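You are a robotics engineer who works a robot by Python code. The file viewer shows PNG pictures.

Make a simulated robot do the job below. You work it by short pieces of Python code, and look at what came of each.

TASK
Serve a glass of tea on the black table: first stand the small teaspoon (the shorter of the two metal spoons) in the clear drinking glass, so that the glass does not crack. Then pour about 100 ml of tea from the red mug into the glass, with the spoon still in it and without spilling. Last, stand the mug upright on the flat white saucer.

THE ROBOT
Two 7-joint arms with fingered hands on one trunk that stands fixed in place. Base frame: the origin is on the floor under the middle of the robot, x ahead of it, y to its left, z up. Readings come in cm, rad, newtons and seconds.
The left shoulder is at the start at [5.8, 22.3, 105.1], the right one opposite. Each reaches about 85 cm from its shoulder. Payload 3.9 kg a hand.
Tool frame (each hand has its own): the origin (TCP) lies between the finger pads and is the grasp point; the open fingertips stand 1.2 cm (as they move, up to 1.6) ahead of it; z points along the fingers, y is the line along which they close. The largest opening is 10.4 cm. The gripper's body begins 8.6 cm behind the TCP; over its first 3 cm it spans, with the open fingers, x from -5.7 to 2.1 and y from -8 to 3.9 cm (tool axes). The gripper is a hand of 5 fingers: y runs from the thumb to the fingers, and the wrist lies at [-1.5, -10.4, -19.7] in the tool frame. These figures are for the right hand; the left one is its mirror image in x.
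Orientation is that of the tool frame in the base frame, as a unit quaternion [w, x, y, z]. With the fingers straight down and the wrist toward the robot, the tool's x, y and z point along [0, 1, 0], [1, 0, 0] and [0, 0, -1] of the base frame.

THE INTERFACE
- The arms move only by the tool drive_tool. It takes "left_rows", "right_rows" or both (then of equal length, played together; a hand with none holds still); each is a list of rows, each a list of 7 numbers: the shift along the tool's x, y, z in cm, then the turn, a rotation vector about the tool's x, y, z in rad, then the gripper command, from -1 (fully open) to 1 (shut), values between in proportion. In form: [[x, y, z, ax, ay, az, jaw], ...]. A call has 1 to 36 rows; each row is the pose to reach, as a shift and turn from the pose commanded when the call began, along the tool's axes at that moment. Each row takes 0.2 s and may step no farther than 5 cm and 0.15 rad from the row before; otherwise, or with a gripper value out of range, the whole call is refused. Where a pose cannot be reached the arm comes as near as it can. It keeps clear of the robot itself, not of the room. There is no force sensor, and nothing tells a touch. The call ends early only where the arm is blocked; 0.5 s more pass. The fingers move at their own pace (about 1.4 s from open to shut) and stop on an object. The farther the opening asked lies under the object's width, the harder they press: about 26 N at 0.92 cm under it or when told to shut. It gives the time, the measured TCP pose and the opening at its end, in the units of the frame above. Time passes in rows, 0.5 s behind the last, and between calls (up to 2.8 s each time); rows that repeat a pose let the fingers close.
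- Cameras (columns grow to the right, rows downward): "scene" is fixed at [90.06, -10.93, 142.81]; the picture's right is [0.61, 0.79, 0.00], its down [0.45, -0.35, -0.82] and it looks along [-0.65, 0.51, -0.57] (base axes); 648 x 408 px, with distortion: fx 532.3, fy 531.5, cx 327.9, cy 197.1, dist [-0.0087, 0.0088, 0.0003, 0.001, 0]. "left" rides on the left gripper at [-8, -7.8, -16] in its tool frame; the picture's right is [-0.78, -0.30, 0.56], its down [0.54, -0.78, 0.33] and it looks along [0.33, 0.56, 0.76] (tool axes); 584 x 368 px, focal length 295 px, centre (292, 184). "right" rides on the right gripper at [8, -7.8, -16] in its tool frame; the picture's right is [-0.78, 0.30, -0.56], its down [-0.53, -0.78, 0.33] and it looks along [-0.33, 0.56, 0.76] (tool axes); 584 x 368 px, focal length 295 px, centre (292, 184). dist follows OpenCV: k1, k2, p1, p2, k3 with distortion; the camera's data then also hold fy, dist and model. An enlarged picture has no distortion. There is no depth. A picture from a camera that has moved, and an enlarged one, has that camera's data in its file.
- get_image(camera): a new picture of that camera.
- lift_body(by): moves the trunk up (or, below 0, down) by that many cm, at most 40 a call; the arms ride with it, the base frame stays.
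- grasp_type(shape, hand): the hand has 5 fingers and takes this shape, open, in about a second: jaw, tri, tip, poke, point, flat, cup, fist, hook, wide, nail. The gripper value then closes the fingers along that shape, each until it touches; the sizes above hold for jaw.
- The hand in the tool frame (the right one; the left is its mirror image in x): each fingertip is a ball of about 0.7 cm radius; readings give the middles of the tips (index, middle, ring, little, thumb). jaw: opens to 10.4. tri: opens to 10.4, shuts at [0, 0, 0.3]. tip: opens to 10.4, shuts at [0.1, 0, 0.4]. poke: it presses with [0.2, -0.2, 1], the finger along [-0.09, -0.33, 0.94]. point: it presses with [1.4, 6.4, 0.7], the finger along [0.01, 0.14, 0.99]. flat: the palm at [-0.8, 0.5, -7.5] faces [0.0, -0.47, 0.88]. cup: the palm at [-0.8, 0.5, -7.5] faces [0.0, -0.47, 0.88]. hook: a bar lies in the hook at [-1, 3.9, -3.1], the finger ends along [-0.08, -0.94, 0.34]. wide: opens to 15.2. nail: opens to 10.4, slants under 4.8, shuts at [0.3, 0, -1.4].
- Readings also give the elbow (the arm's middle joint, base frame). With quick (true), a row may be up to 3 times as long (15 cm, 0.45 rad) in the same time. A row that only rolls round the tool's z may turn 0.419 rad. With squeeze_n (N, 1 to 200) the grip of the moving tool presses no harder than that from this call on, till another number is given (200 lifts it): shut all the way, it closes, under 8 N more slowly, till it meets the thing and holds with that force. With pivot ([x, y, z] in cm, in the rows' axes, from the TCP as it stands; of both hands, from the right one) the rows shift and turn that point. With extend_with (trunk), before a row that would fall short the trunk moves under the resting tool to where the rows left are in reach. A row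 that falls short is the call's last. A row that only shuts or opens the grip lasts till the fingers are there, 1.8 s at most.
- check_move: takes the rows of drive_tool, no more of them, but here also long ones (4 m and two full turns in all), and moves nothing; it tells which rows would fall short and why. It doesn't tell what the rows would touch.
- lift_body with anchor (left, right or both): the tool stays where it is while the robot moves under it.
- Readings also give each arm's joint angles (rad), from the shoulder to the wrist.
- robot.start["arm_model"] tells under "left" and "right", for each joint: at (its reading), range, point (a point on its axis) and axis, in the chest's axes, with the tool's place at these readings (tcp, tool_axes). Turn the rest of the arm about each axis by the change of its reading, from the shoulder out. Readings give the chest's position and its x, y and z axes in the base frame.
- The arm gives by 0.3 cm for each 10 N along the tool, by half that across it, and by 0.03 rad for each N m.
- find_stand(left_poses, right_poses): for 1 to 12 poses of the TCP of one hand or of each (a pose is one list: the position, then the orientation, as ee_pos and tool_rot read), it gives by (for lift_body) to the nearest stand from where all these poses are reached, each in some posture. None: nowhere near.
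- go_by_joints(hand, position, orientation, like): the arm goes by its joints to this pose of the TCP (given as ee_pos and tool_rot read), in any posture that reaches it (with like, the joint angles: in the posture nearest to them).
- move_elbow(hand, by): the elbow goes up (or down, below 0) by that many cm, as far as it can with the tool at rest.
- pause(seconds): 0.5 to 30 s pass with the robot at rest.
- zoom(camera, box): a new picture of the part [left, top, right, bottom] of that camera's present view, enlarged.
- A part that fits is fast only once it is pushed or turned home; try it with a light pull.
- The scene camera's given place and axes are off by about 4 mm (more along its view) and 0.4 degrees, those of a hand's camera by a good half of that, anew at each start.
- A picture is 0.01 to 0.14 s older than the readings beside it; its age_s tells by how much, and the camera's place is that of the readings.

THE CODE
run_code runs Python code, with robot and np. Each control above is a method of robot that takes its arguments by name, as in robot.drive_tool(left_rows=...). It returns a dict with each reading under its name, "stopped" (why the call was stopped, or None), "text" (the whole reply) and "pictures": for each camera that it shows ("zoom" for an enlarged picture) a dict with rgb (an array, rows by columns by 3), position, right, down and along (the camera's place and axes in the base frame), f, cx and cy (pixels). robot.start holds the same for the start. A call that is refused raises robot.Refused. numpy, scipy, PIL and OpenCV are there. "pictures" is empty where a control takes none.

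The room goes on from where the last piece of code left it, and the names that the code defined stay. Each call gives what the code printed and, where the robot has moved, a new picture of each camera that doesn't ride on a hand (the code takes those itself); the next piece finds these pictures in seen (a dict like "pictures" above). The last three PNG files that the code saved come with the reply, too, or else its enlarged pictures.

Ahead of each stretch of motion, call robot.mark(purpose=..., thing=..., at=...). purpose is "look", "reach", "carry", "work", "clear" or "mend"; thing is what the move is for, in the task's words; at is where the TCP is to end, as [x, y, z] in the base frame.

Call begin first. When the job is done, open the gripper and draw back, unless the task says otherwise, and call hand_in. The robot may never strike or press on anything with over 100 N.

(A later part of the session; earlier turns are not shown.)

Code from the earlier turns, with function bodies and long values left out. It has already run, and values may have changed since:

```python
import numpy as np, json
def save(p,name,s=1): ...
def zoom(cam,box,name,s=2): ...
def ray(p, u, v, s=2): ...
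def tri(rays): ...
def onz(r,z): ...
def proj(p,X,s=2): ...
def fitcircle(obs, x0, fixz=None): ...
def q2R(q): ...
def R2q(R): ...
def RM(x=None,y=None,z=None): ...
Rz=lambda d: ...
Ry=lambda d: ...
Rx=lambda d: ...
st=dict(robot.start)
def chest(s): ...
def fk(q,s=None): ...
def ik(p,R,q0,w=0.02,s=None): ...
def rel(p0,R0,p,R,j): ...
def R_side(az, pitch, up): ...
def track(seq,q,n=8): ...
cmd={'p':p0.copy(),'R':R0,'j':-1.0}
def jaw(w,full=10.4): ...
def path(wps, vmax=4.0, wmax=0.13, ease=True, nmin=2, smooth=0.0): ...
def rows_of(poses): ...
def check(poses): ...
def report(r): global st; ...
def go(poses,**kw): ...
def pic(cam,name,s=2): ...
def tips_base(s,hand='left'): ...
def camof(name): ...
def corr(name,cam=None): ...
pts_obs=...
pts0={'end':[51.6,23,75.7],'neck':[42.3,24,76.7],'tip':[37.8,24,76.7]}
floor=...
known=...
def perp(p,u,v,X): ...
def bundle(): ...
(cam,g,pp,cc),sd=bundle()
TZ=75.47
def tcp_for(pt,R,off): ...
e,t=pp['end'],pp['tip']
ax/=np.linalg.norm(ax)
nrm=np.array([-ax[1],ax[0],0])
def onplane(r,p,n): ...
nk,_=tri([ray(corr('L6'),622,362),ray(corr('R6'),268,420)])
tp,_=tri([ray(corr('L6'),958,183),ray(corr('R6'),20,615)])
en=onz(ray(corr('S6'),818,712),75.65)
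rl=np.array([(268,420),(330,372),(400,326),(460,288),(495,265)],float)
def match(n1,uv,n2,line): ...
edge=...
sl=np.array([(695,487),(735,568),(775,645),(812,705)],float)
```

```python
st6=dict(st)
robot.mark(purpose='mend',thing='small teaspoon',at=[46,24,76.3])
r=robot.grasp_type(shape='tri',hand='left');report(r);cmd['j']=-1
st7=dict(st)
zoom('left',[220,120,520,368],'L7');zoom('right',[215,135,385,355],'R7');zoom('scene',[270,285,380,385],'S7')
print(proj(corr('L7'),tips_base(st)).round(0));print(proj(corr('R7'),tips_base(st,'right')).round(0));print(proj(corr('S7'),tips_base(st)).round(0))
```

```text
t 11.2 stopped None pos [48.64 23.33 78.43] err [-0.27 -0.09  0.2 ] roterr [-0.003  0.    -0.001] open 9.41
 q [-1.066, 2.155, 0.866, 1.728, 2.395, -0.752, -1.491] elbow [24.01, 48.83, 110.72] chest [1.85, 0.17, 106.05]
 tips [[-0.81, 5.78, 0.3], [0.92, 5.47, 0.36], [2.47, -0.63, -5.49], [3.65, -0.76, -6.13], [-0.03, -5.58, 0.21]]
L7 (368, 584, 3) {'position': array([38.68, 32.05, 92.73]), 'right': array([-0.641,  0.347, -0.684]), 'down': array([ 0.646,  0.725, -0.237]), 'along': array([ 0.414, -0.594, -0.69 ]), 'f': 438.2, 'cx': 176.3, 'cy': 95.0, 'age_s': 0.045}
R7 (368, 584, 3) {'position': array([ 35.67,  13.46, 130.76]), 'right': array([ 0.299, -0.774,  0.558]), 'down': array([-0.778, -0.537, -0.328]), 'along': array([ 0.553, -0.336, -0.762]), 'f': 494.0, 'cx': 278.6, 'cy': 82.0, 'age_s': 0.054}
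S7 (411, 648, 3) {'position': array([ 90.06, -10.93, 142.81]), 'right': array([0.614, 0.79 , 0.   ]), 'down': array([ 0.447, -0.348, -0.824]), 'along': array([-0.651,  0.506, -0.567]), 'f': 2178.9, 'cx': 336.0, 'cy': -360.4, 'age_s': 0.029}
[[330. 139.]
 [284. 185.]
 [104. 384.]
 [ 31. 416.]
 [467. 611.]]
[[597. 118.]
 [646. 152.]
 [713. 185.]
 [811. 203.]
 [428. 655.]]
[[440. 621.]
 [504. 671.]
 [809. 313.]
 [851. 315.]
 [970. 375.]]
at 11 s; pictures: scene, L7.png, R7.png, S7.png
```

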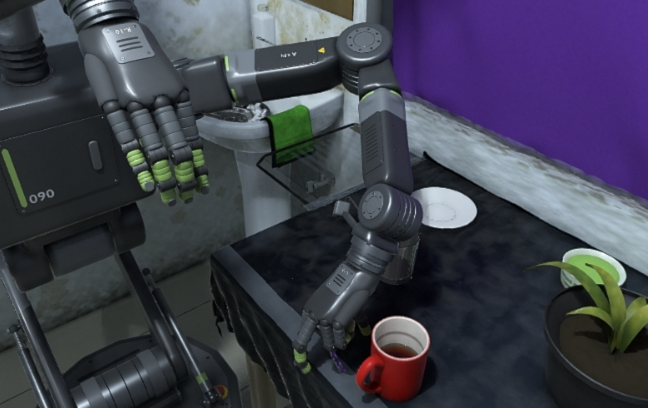

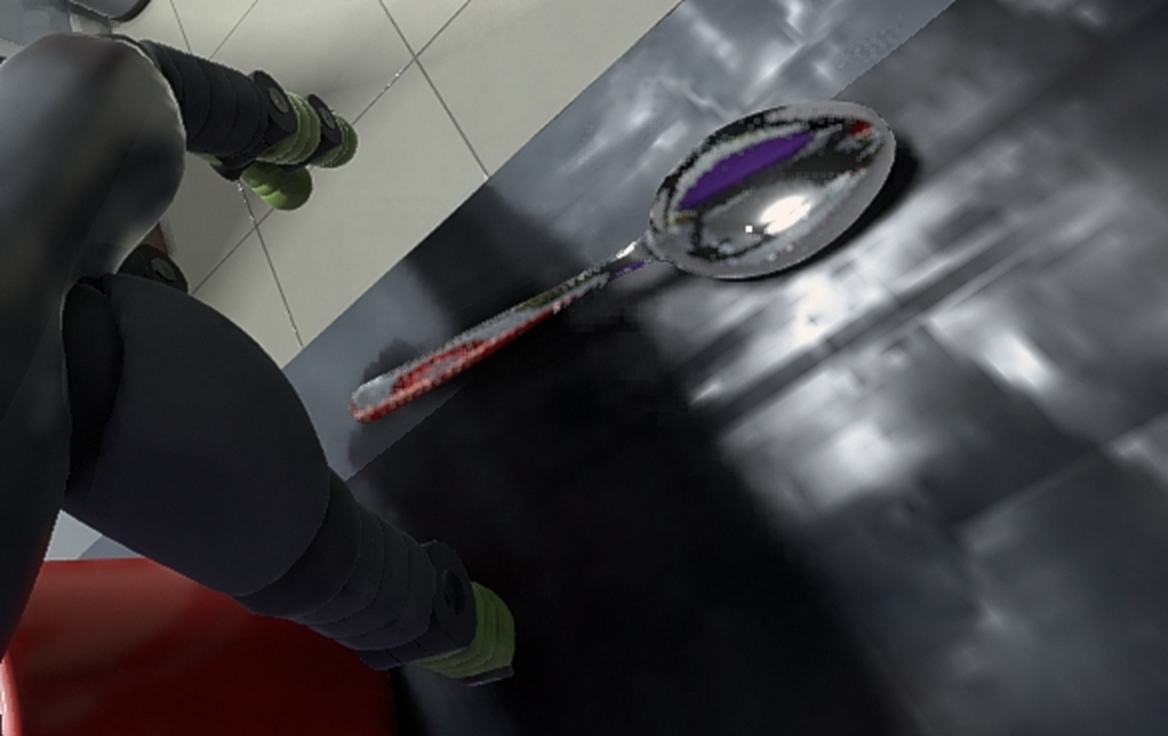

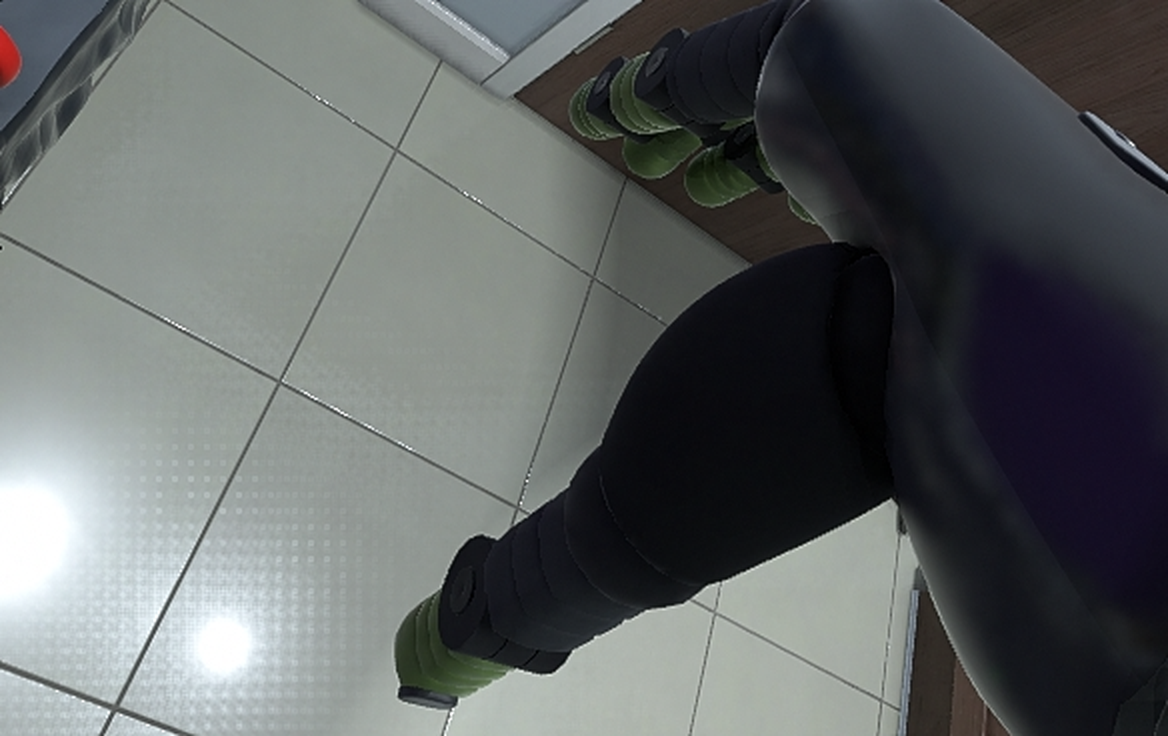

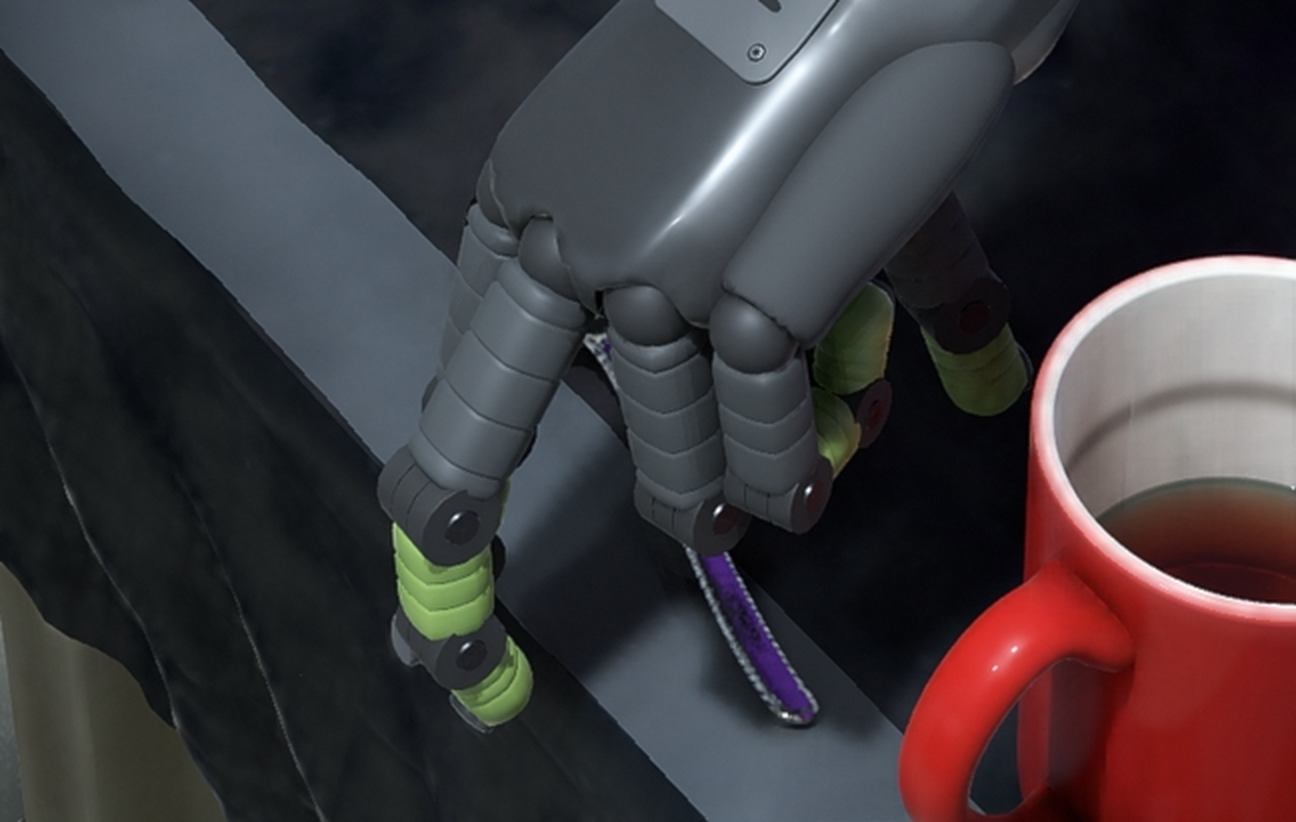

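```python
r=robot.get_image(camera='left');print(r.keys());
if 'left_fingertips' in r: report(r)
zoom('left',[220,120,520,368],'L7');zoom('scene',[285,310,375,385],'S7');zoom('right',[0,130,158,270],'R8')
print(proj(corr('L7'),tips_base(st)).round(0));print(proj(corr('S7'),tips_base(st)).round(0));print(proj(corr('R8'),tips_base(st)).round(0))
```

```text
dict_keys(['stopped', 'text', 'taken', 'pictures'])
L7 (368, 584, 3) {'position': array([38.68, 32.05, 92.73]), 'right': array([-0.641,  0.347, -0.684]), 'down': array([ 0.646,  0.725, -0.237]), 'along': array([ 0.414, -0.594, -0.69 ]), 'f': 438.2, 'cx': 176.3, 'cy': 95.0, 'age_s': 0.045}
S7 (411, 648, 3) {'position': array([ 90.06, -10.93, 142.81]), 'right': array([0.614, 0.79 , 0.   ]), 'down': array([ 0.447, -0.348, -0.824]), 'along': array([-0.651,  0.506, -0.567]), 'f': 2905.2, 'cx': 312.9, 'cy': -617.4, 'age_s': 0.029}
R8 (368, 584, 3) {'position': array([ 35.67,  13.46, 130.76]), 'right': array([ 0.299, -0.774,  0.558]), 'down': array([-0.778, -0.537, -0.328]), 'along': array([ 0.553, -0.336, -0.762]), 'f': 776.2, 'cx': 767.5, 'cy': 141.9, 'age_s': 0.054}
[[330. 139.]
 [284. 185.]
 [104. 384.]
 [ 31. 416.]
 [467. 611.]]
[[ 316.  554.]
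 [ 401.  620.]
 [ 809.  143.]
 [ 865.  146.]
 [1023.  227.]]
[[560. 481.]
 [592. 428.]
 [411. 220.]
 [438. 176.]
 [198. 227.]]
at 11 s; pictures: L7.png, S7.png, R8.png
```

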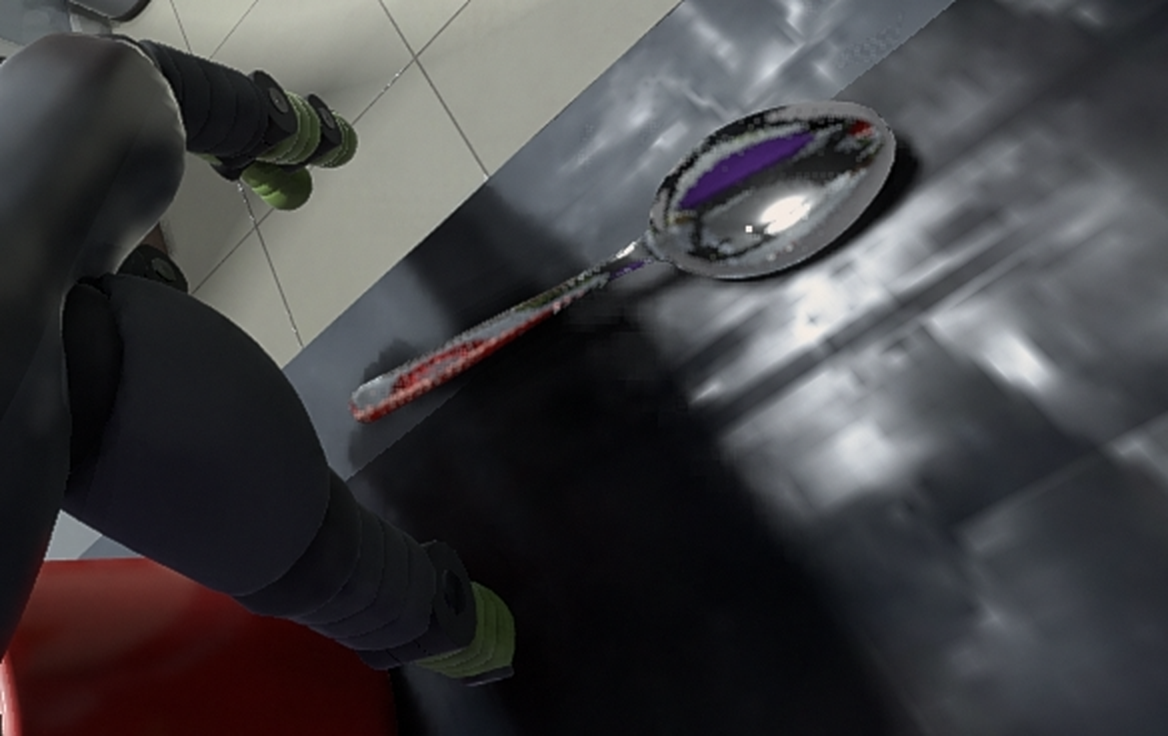

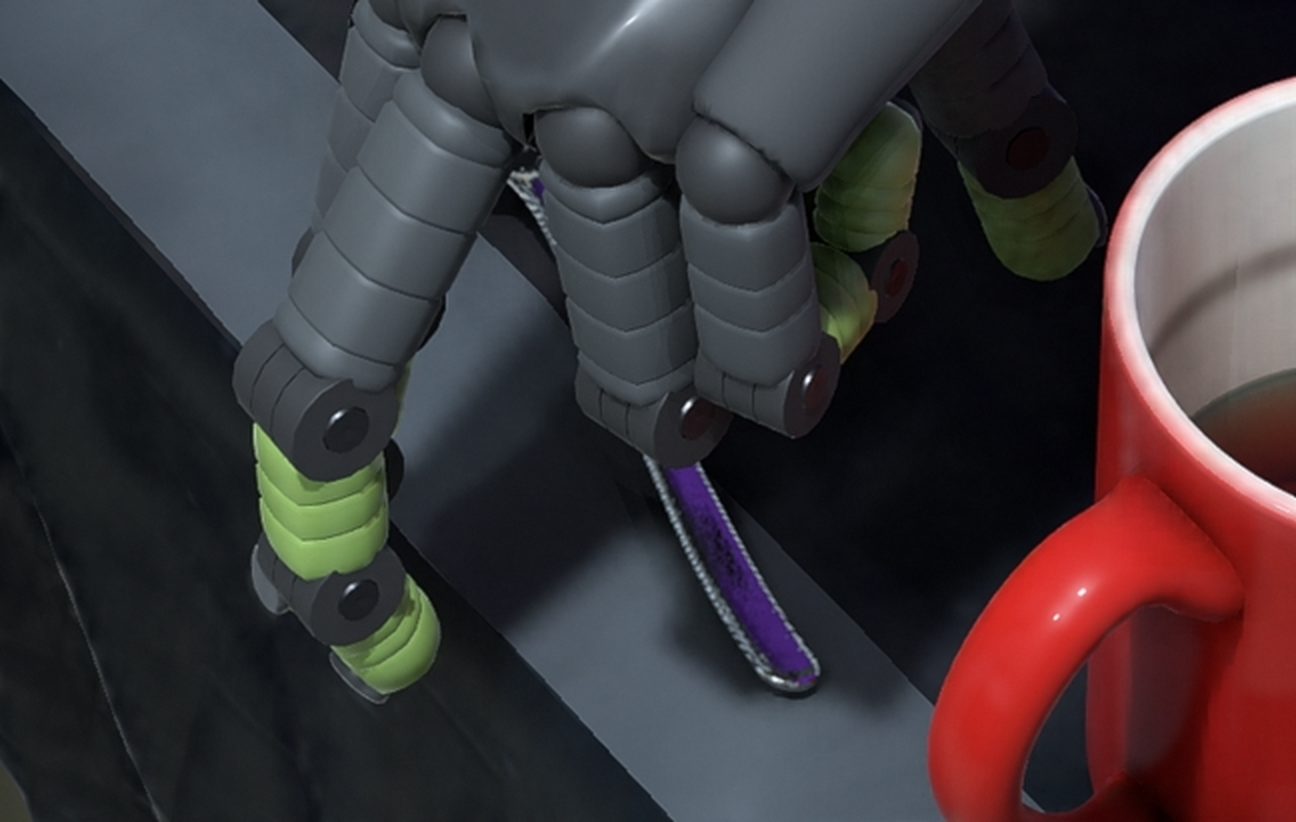

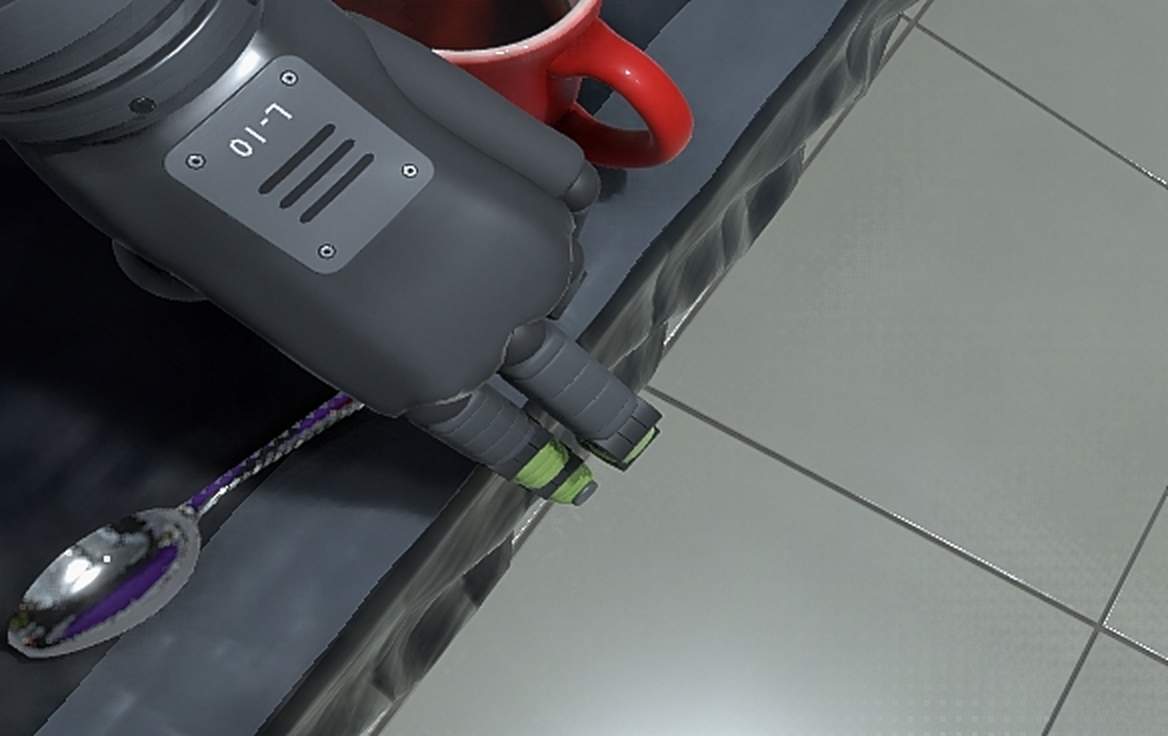

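```python
s7=dict(st7);s7['left_fingertips']=[[-0.81,5.78,0.3],[0.9,5.92,0.36],[2.47,-0.63,-5.49],[3.65,-0.76,-6.13],[0.0,-5.83,0.19]]
t7=tips_base(s7);t7r=tips_base(st7,'right')
known+= [('S7',1045,225,t7[4],.07),('S7',388,640,t7[1],.07),('R8',571,482,t7[0],.08),('L7',330,140,t7[0],.07),('L7',285,183,t7[1],.07),('L7',470,632,t7[4],.1),
 ('R7',597,112,t7r[0],.1),('R7',651,150,t7r[1],.1),('R7',714,178,t7r[2],.1),('R7',440,655,t7r[4],.1)]
pts_obs['end']+=[('L2',408,448)];pts_obs['neck']+=[('L2',868,48),('L4',645,163)]
pts_obs.update(end2=[('L7',353,410),('S7',795,690),('S6',818,712)],neck2=[('L6',622,362),('R6',268,420)],tip2=[('L6',958,183),('R6',20,615)])
pts0.update(end2=en,neck2=nk,tip2=tp)
floor+=[('R8',1102,627,1,0),('L7',414,60,0,-1)]
for uv in [(414,60)]: print(onz(ray(corr('L7'),*uv),0))
print(onz(ray(corr('R8'),1102,627),0))
```

```text
[ 74.505 -57.493   0.   ]
[ 74.33  -17.486   0.   ]
at 11 s; pictures: none, as the robot has not moved
```

```python
floor[-1]=('L7',414,60,1,-1)
(cam,g,pp,cc),sd=bundle()
print(cam,g,pp,cc,sep='\n');print(sd[2],sd[3])
CAM=cam
edge={'r_spoon':[(600,128),(650,70),(700,5)],'L1_spoon':[(105,733),(170,690),(230,655)],'s_spoon':[(790,575),(860,650),(925,715)],'l_spoon':[(610,193),(560,148),(490,78),(400,8)],'L1_mug':[(862,265),(960,200),(1060,140),(1160,85)],'L7':[(352,477),(420,424)],'L2':[(385,535),(428,500)]}
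for z in (75.1,75.3,75.5):
    print(z)
    for n,pl in edge.items(): print('  ',n,[tuple(onz(ray(corr(n),u,v),z)[:2].round(2).tolist()) for u,v in pl])
```

```text
end r_spoon [0.02 0.05]
end l_spoon [-0.01  0.03]
end s_spoon [ 0.14 -0.  ]
end L1_spoon [ 0.02 -0.04]
end L2 [-0.04 -0.06]
neck r_spoon [ 0.01 -0.02]
neck l_spoon [0.08 0.06]
neck s_spoon [-0.02 -0.01]
neck L1_spoon [-0.03  0.08]
neck L2 [ 0.06 -0.01]
neck L4 [-0.09 -0.  ]
tip r_spoon [ 0.04 -0.02]
tip l_spoon [-0.05  0.05]
tip s_spoon [-0.01 -0.02]
tip L1_spoon [-0.03 -0.03]
end2 L7 [ 0.01 -0.09]
end2 S7 [0.06 0.  ]
end2 S6 [ 0.03 -0.  ]
neck2 L6 [-0.04  0.04]
neck2 R6 [-0.03  0.05]
tip2 L6 [-0.  0.]
tip2 R6 [-0.  0.]
floor l_spoon [-0.12  0.06]
floor L1_tips [0.17 0.07]
floor L1_floor [-0.07 -0.06]
floor L1_floor [-0.13  0.14]
floor L1_floor [-0.06  0.04]
floor L1_floor [-0.14 -0.03]
floor L1_floor [ 0.07 -0.04]
floor L1_floor [0.06 0.08]
floor R_floor [0.   0.12]
floor R_floor [0.04 0.03]
floor R_floor [ 0.07 -0.12]
floor R_floor [0.21 0.13]
floor R_floor [-0.16 -0.06]
floor R_floor [ 0.03 -0.07]
floor R8 [-0.14 -0.01]
floor L7 [ 0.07 -0.21]
known L1_tips [0.01 0.04]
known L1_tips [0.02 0.05]
known s_lhand [-0.01  0.02]
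known s_lhand [0.06 0.02]
known s_rhand [0.03 0.11]
known s_rhand [-0.08 -0.02]
known s_rhand [-0.   -0.03]
known s_rhand [0.06 0.02]
known S7 [-0.04 -0.01]
known S7 [-0.17  0.02]
known R8 [-0.18 -0.06]
known L7 [0.01 0.03]
known L7 [-0.12 -0.24]
known L7 [ 0.02 -0.05]
known R7 [0.09 0.06]
known R7 [-0.05 -0.04]
known R7 [0.04 0.1 ]
known R7 [-0.11 -0.06]
mug r_mug [-0.02  0.01  0.02  0.01  0.01 -0.03 -0.05  0.01  0.03  0.01  0.03 -0.01]
mug l_mug [ 0.06 -0.01 -0.09 -0.05 -0.02 -0.04 -0.05 -0.01  0.04 -0.05]
mug s_mug2 [ 0.03  0.   -0.03 -0.05 -0.01  0.03  0.03 -0.   -0.05 -0.06]
mug L1_mug [-0.04  0.12  0.12  0.02  0.03  0.02  0.02 -0.01]
glass s_glass [-0.02  0.02  0.01  0.01 -0.02 -0.04  0.15 -0.05 -0.03  0.01]
glass l_glass [-0.01 -0.01 -0.02  0.    0.05 -0.03 -0.03  0.01  0.05  0.   -0.04 -0.02]
saucer s_saucer [-0.02 -0.01  0.01 -0.    0.03  0.   -0.05 -0.04 -0.02  0.03  0.05  0.01]
saucer l_saucer [-0.02 -0.    0.03  0.06  0.04 -0.05 -0.02 -0.02 -0.1   0.28 -0.19]
{'s': array([-0.003,  0.255,  0.154,  0.002,  0.007, -0.   ]), 'l': array([ 0.002, -0.022, -0.216,  0.002,  0.001,  0.003]), 'r': array([-0.286,  0.087, -0.477, -0.002, -0.003,  0.003])}
[ 33.899 -17.297  40.277  -0.   ]
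{'end': array([51.468, 23.11 , 75.655]), 'neck': array([42.235, 23.855, 76.733]), 'tip': array([37.661, 24.26 , 76.635]), 'end2': array([51.693, 22.601, 75.679]), 'neck2': array([42.735, 24.718, 76.426]), 'tip2': array([38.206, 25.581, 76.428])}
{'mug': array([57.308, 27.9  , 84.916,  3.582]), 'glass': array([40.024, 44.212, 84.575,  3.991]), 'saucer': array([32.858, 64.603, 77.422,  7.494])}
{'end': array([0.048, 0.044, 0.08 ]), 'neck': array([0.039, 0.042, 0.079]), 'tip': array([0.046, 0.046, 0.099]), 'end2': array([0.06 , 0.055, 0.079]), 'neck2': array([0.072, 0.069, 0.191]), 'tip2': array([0.064, 0.067, 0.195])} {'mug': array([0.04 , 0.038, 0.052, 0.017]), 'glass': array([0.042, 0.043, 0.065, 0.022]), 'saucer': array([0.064, 0.076, 0.105, 0.025])}
75.1
   r_spoon [(51.07, 24.0), (52.72, 24.02), (54.58, 24.13)]
   L1_spoon [(51.91, 23.83), (50.8, 23.8), (49.82, 23.82)]
   s_spoon [(48.9, 24.27), (50.82, 24.22), (52.49, 24.23)]
   l_spoon [(50.27, 23.86), (51.65, 23.86), (53.79, 23.77), (56.29, 23.93)]
   L1_mug [(54.6, 23.81), (52.85, 23.76), (51.15, 23.78), (49.55, 23.86)]
   L7 [(53.06, 23.85), (50.4, 23.88)]
   L2 [(52.92, 23.74), (51.9, 23.75)]
75.3
   r_spoon [(51.02, 23.97), (52.66, 23.98), (54.51, 24.09)]
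   L1_spoon [(51.84, 23.88), (50.73, 23.85), (49.76, 23.87)]
   s_spoon [(49.02, 24.17), (50.94, 24.11), (52.6, 24.13)]
   l_spoon [(50.18, 23.93), (51.55, 23.93), (53.68, 23.84), (56.17, 23.99)]
   L1_mug [(54.51, 23.87), (52.77, 23.82), (51.08, 23.83), (49.49, 23.91)]
   L7 [(52.89, 23.94), (50.27, 23.98)]
   L2 [(52.74, 23.84), (51.73, 23.85)]
75.5
   r_spoon [(50.96, 23.93), (52.6, 23.94), (54.44, 24.06)]
   L1_spoon [(51.76, 23.93), (50.66, 23.9), (49.7, 23.92)]
   s_spoon [(49.14, 24.06), (51.05, 24.01), (52.71, 24.02)]
   l_spoon [(50.09, 24.0), (51.46, 24.0), (53.58, 23.91), (56.06, 24.06)]
   L1_mug [(54.41, 23.92), (52.68, 23.87), (51.01, 23.89), (49.43, 23.96)]
   L7 [(52.73, 24.04), (50.13, 24.07)]
   L2 [(52.56, 23.95), (51.56, 23.96)]
at 11 s; pictures: none, as the robot has not moved
```

```python
for uv,z in [((330,372),76.55),((400,326),76.35),((460,288),76.15)]: print(onz(ray(corr('R6'),*uv),z))
for uv,z in [((500,428),76.45),((450,455),76.3),((400,483),76.1)]: print(onz(ray(corr('L6'),*uv),z))
R_pk=R_side(-12.5,90,False)
bias=np.array([0.22,0.1,-0.2])
G=np.array([46.1,24.0,0])
ps=path([(G+[0.5,-0.1,78.8]+bias,R_side(-11,88,False),jaw(3.5)),(G+[0,0,78.0]+bias,R_pk,jaw(1.9))],vmax=0.8,wmax=0.045,smooth=1)
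print(len(ps))
r=go(ps,squeeze_n=10)
print(tips_base(st).round(2))
zoom('left',[230,140,490,320],'L9');zoom('scene',[270,285,380,385],'S9')
print(proj(corr('L9'),tips_base(st)).round(0))
```

```text
[44.024 24.442 76.55 ]
[45.376 24.093 76.35 ]
[46.566 23.767 76.15 ]
[44.667 24.355 76.45 ]
[45.619 24.116 76.3  ]
[46.665 23.853 76.1  ]
8
t 13.5 stopped None pos [46.08 24.04 78.04] err [-0.24 -0.06  0.24] roterr [ 0.002  0.002 -0.002] open 1.94
 q [-1.101, 2.217, 0.883, 1.625, 2.473, -0.998, -1.56] elbow [25.88, 47.63, 110.69] chest [1.86, 0.16, 106.05]
 tips [[-0.92, 1.48, 0.4], [0.89, 1.57, 0.36], [2.47, -0.66, -5.56], [3.65, -0.76, -6.13], [-0.03, -1.75, 0.25]]
[[44.86 22.8  77.64]
 [46.6  22.31 77.68]
 [48.64 24.13 83.6 ]
 [49.82 23.97 84.16]
 [46.43 25.75 77.79]]
L9 (368, 584, 3) {'position': array([39.97, 33.29, 93.91]), 'right': array([-0.694,  0.458, -0.555]), 'down': array([ 0.691,  0.641, -0.335]), 'along': array([ 0.203, -0.616, -0.761]), 'f': 603.7, 'cx': 153.0, 'cy': 90.0, 'age_s': 0.037}
S9 (411, 648, 3) {'position': array([ 90.06, -10.93, 142.81]), 'right': array([0.614, 0.79 , 0.   ]), 'down': array([ 0.447, -0.348, -0.824]), 'along': array([-0.651,  0.506, -0.567]), 'f': 2178.9, 'cx': 336.0, 'cy': -360.4, 'age_s': 0.054}
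[[ 356.  309.]
 [ 269.  358.]
 [ -45.  464.]
 [-142.  507.]
 [ 372.  513.]]
at 14 s; pictures: scene, L9.png, S9.png
```

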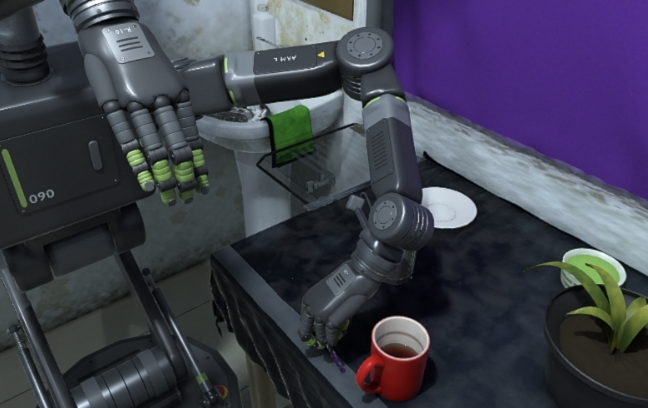

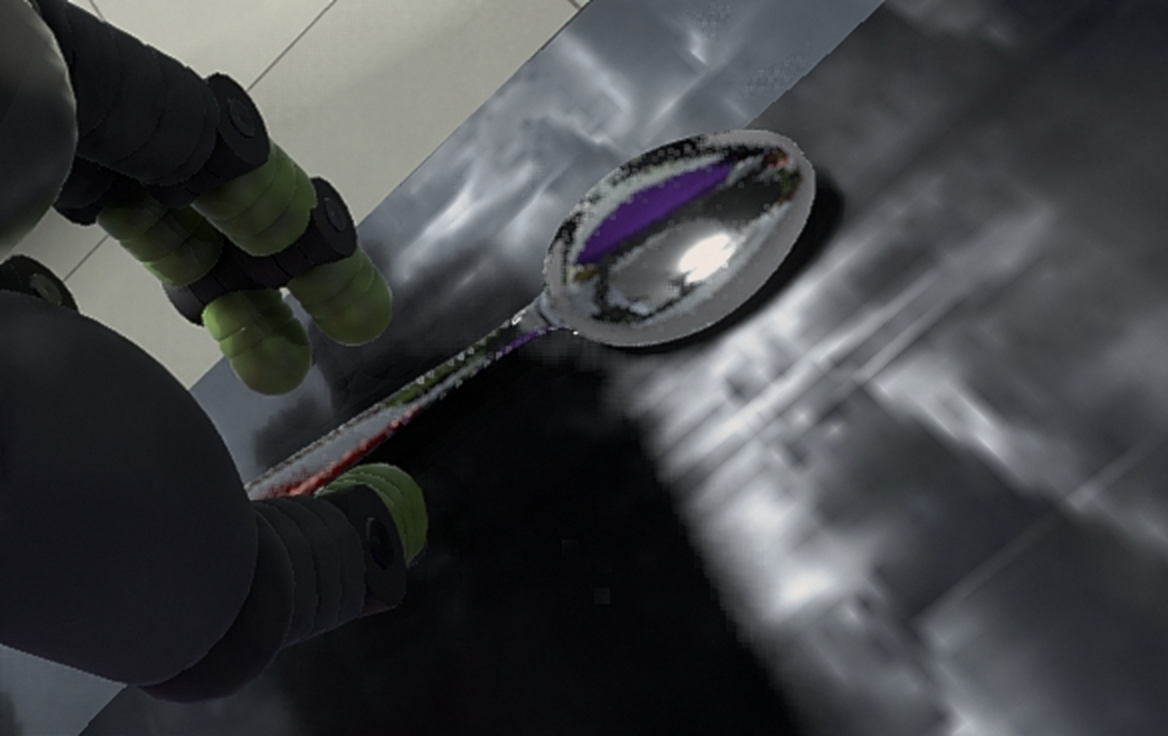

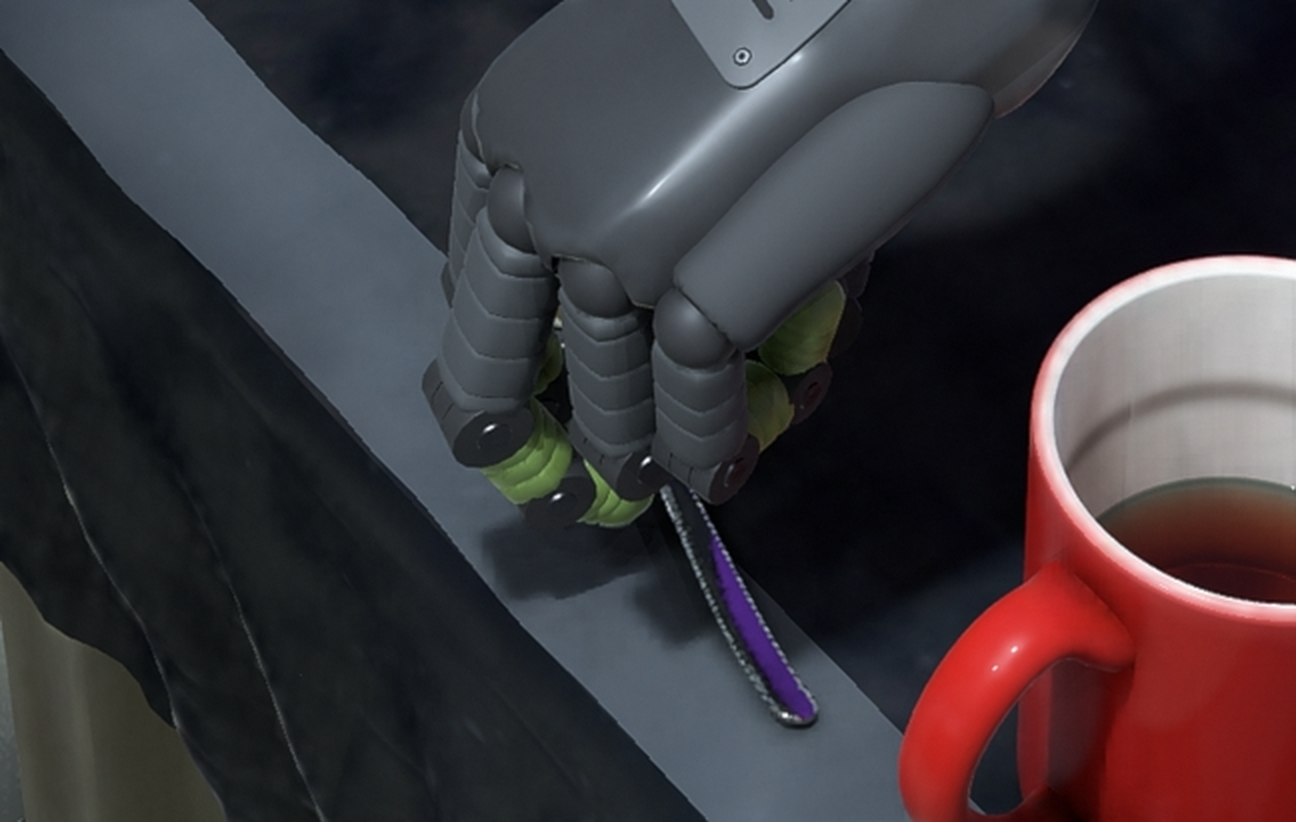

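```python
pg=cmd['p']+np.array([0.0,-0.13,-1.6])
r=go([(cmd['p']+(pg-cmd['p'])*t,R_pk,jaw(1.9)) for t in (0.45,0.8,1)])
print(tips_base(st)[[0,1,4]].round(2))
zoom('left',[230,140,490,320],'L10')
```

```text
t 14.5 stopped None pos [46.18 23.92 76.61] err [-0.14 -0.05  0.41] roterr [ 0.002  0.002 -0.004] open 1.9
 q [-1.136, 2.227, 0.883, 1.613, 2.471, -0.974, -1.58] elbow [26.43, 47.17, 109.89] chest [1.85, 0.16, 106.16]
 tips [[-0.92, 1.69, 0.42], [0.92, 1.79, 0.48], [2.49, -0.79, -5.54], [3.65, -0.76, -6.13], [-0.03, -1.75, 0.25]]
[[44.91 22.48 76.19]
 [46.68 21.97 76.12]
 [46.54 25.63 76.36]]
L10 (368, 584, 3) {'position': array([39.96, 33.21, 92.53]), 'right': array([-0.692,  0.46 , -0.557]), 'down': array([ 0.692,  0.642, -0.33 ]), 'along': array([ 0.206, -0.614, -0.762]), 'f': 603.7, 'cx': 153.0, 'cy': 90.0, 'age_s': 0.04}
at 15 s; pictures: scene, L10.png
```

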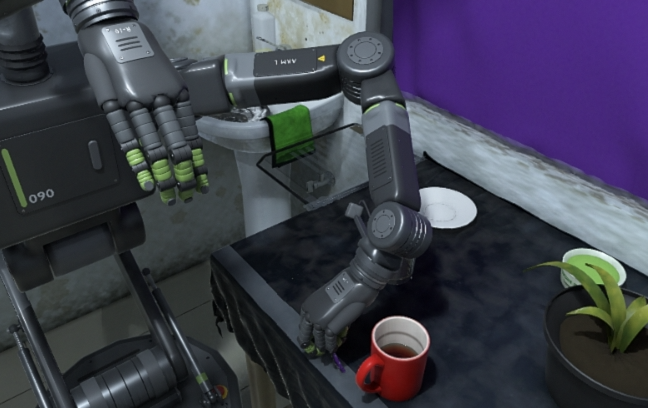

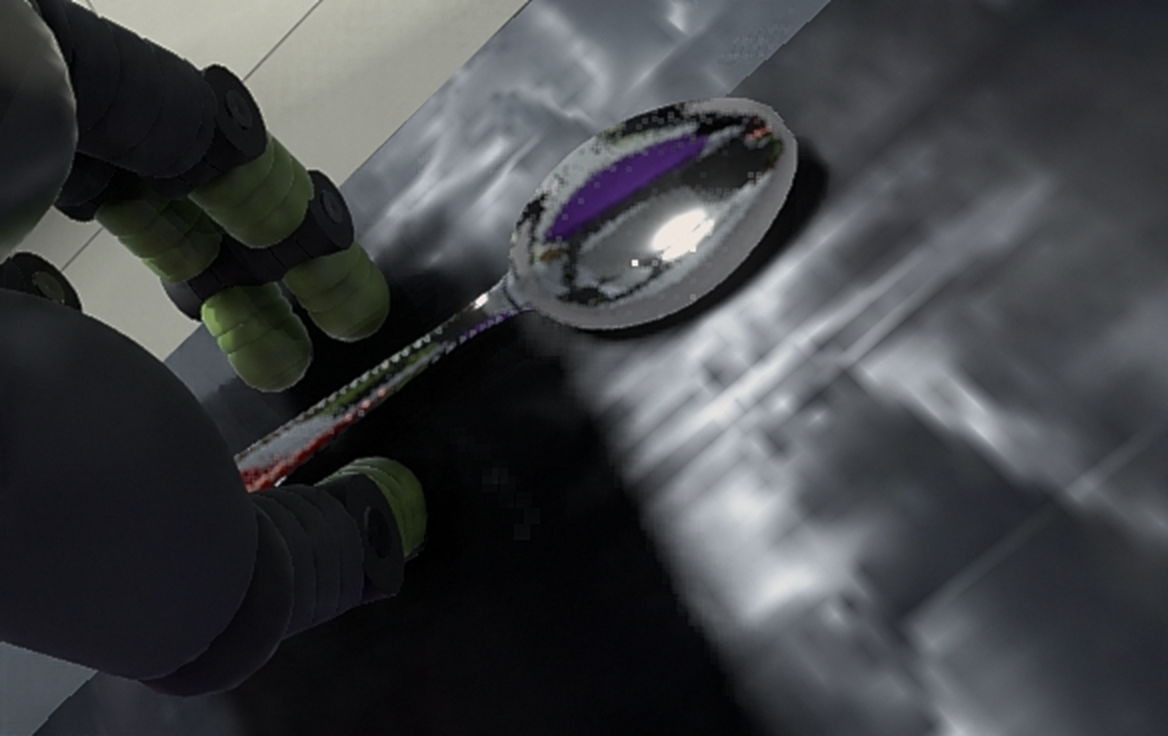

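```python
r=go([(cmd['p'],R_pk,1.0)],squeeze_n=7)
print(tips_base(st)[[0,1,4]].round(2))
zoom('left',[230,140,490,320],'L11');zoom('scene',[270,285,380,385],'S11')
```

```text
t 15.9 stopped None pos [46.24 23.95 76.68] err [-0.08 -0.02  0.48] roterr [ 0.004  0.002 -0.004] open 0.03
 q [-1.136, 2.227, 0.883, 1.613, 2.471, -0.974, -1.58] elbow [26.43, 47.17, 109.89] chest [1.86, 0.17, 106.15]
 tips [[-0.85, 0.8, 0.32], [0.78, 0.72, 0.33], [2.48, -0.66, -5.53], [3.67, -0.8, -6.35], [-0.01, -0.93, 0.47]]
[[45.23 23.36 76.36]
 [46.84 23.08 76.35]
 [46.43 24.86 76.21]]
L11 (368, 584, 3) {'position': array([40.14, 33.27, 92.58]), 'right': array([-0.691,  0.46 , -0.557]), 'down': array([ 0.693,  0.642, -0.329]), 'along': array([ 0.206, -0.613, -0.762]), 'f': 603.7, 'cx': 153.0, 'cy': 90.0, 'age_s': 0.029}
S11 (411, 648, 3) {'position': array([ 90.06, -10.93, 142.81]), 'right': array([0.614, 0.79 , 0.   ]), 'down': array([ 0.447, -0.348, -0.824]), 'along': array([-0.651,  0.506, -0.567]), 'f': 2178.9, 'cx': 336.0, 'cy': -360.4, 'age_s': 0.046}
at 16 s; pictures: scene, L11.png, S11.png
```

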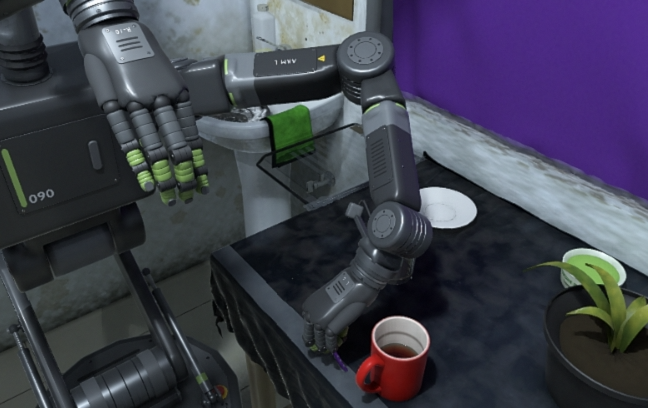

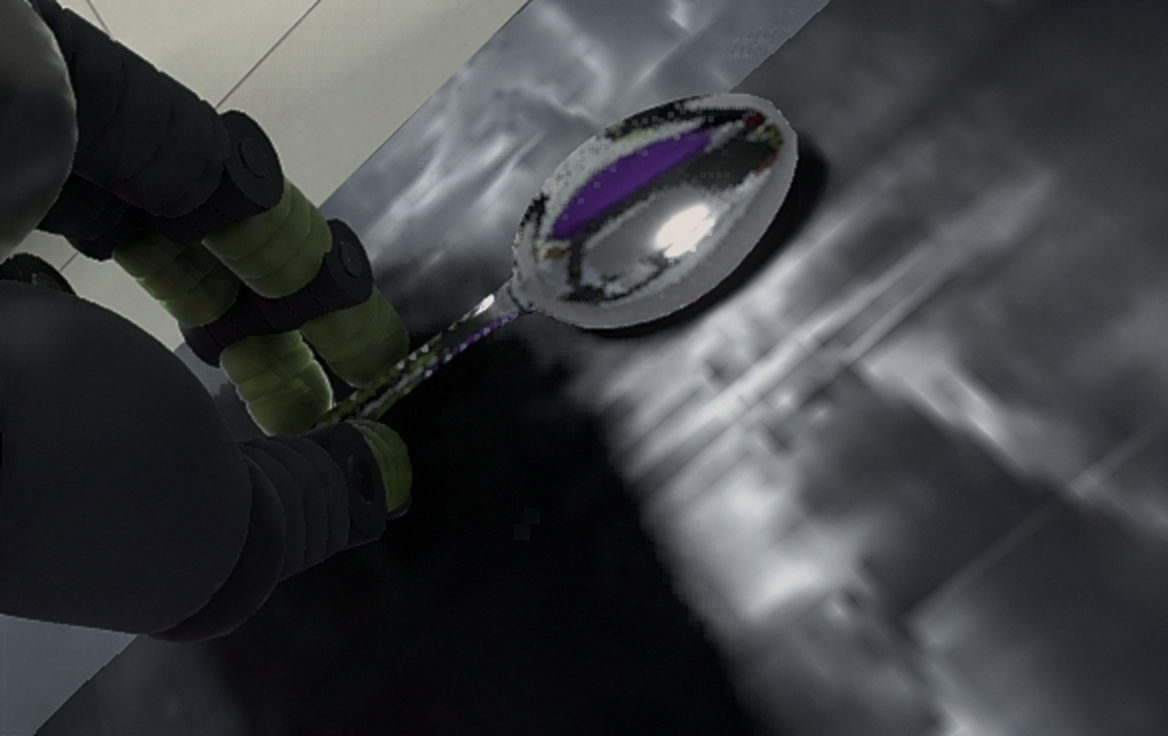

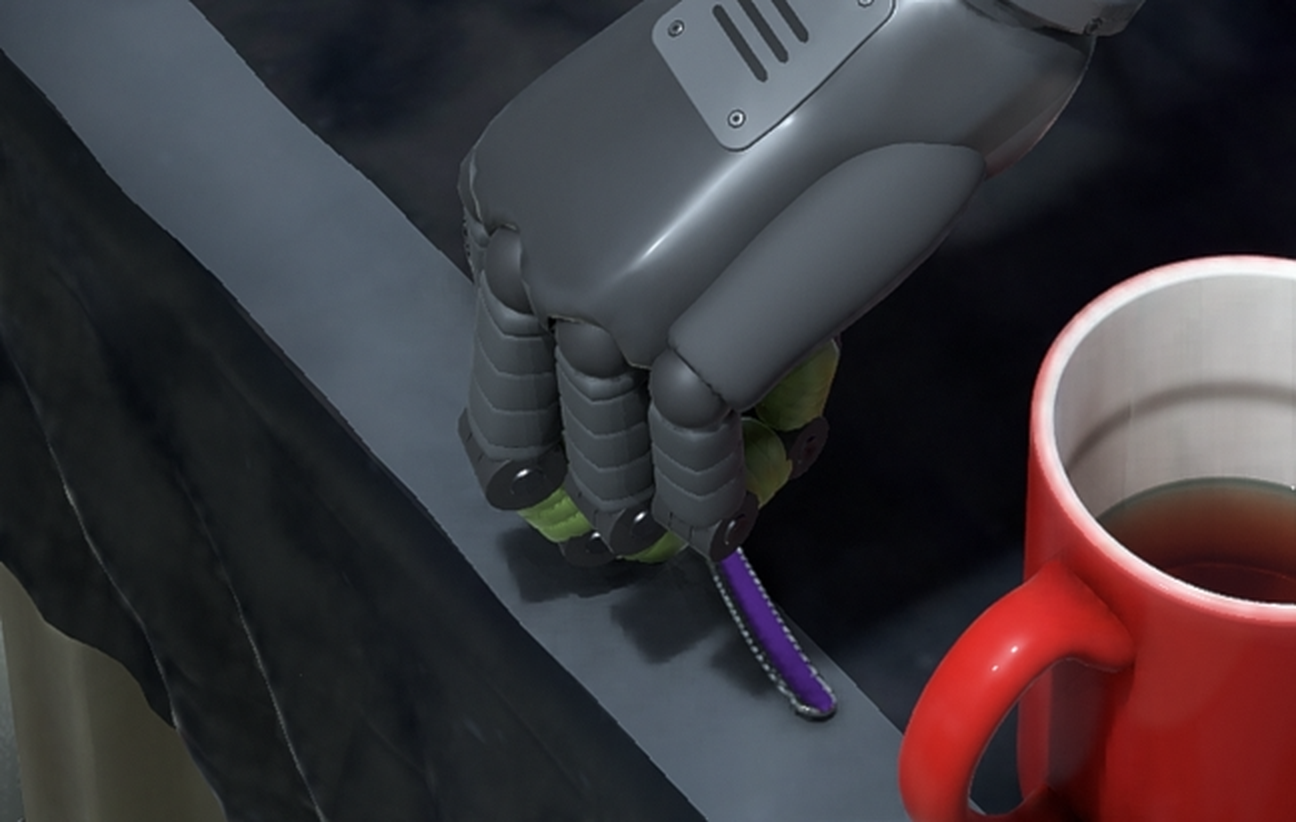

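```python
robot.mark(purpose='carry',thing='small teaspoon',at=[41,44,85.5])
r=go([(cmd['p']+np.array([0,0,h]),R_pk,1.0) for h in (0.4,1.0,1.8,2.6,3.4)])
zoom('left',[230,140,490,320],'L12');zoom('scene',[270,285,380,385],'S12');zoom('right',[0,170,158,270],'R12')
```

```text
t 17.4 stopped None pos [46.15 23.82 79.71] err [-0.17 -0.15  0.11] roterr [ 0.     0.    -0.002] open 0.0
 q [-1.065, 2.21, 0.888, 1.642, 2.471, -1.021, -1.531] elbow [25.81, 47.93, 111.32] chest [1.85, 0.26, 106.01]
 tips [[-0.83, 0.59, 0.24], [0.9, 0.43, 0.32], [2.55, -0.5, -6.49], [3.68, -0.58, -7.02], [-0.13, -0.26, 0.17]]
L12 (368, 584, 3) {'position': array([40.04, 33.15, 95.66]), 'right': array([-0.694,  0.458, -0.556]), 'down': array([ 0.691,  0.641, -0.334]), 'along': array([ 0.204, -0.616, -0.761]), 'f': 603.7, 'cx': 153.0, 'cy': 90.0, 'age_s': 0.051}
S12 (411, 648, 3) {'position': array([ 90.06, -10.93, 142.81]), 'right': array([0.614, 0.79 , 0.   ]), 'down': array([ 0.447, -0.348, -0.824]), 'along': array([-0.651,  0.506, -0.567]), 'f': 2178.9, 'cx': 336.0, 'cy': -360.4, 'age_s': 0.036}
R12 (368, 584, 3) {'position': array([ 35.67,  13.46, 130.76]), 'right': array([ 0.299, -0.774,  0.558]), 'down': array([-0.777, -0.537, -0.328]), 'along': array([ 0.553, -0.336, -0.762]), 'f': 1086.7, 'cx': 1074.6, 'cy': 51.5, 'age_s': 0.027}
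at 17 s; pictures: scene, L12.png, S12.png, R12.png
```

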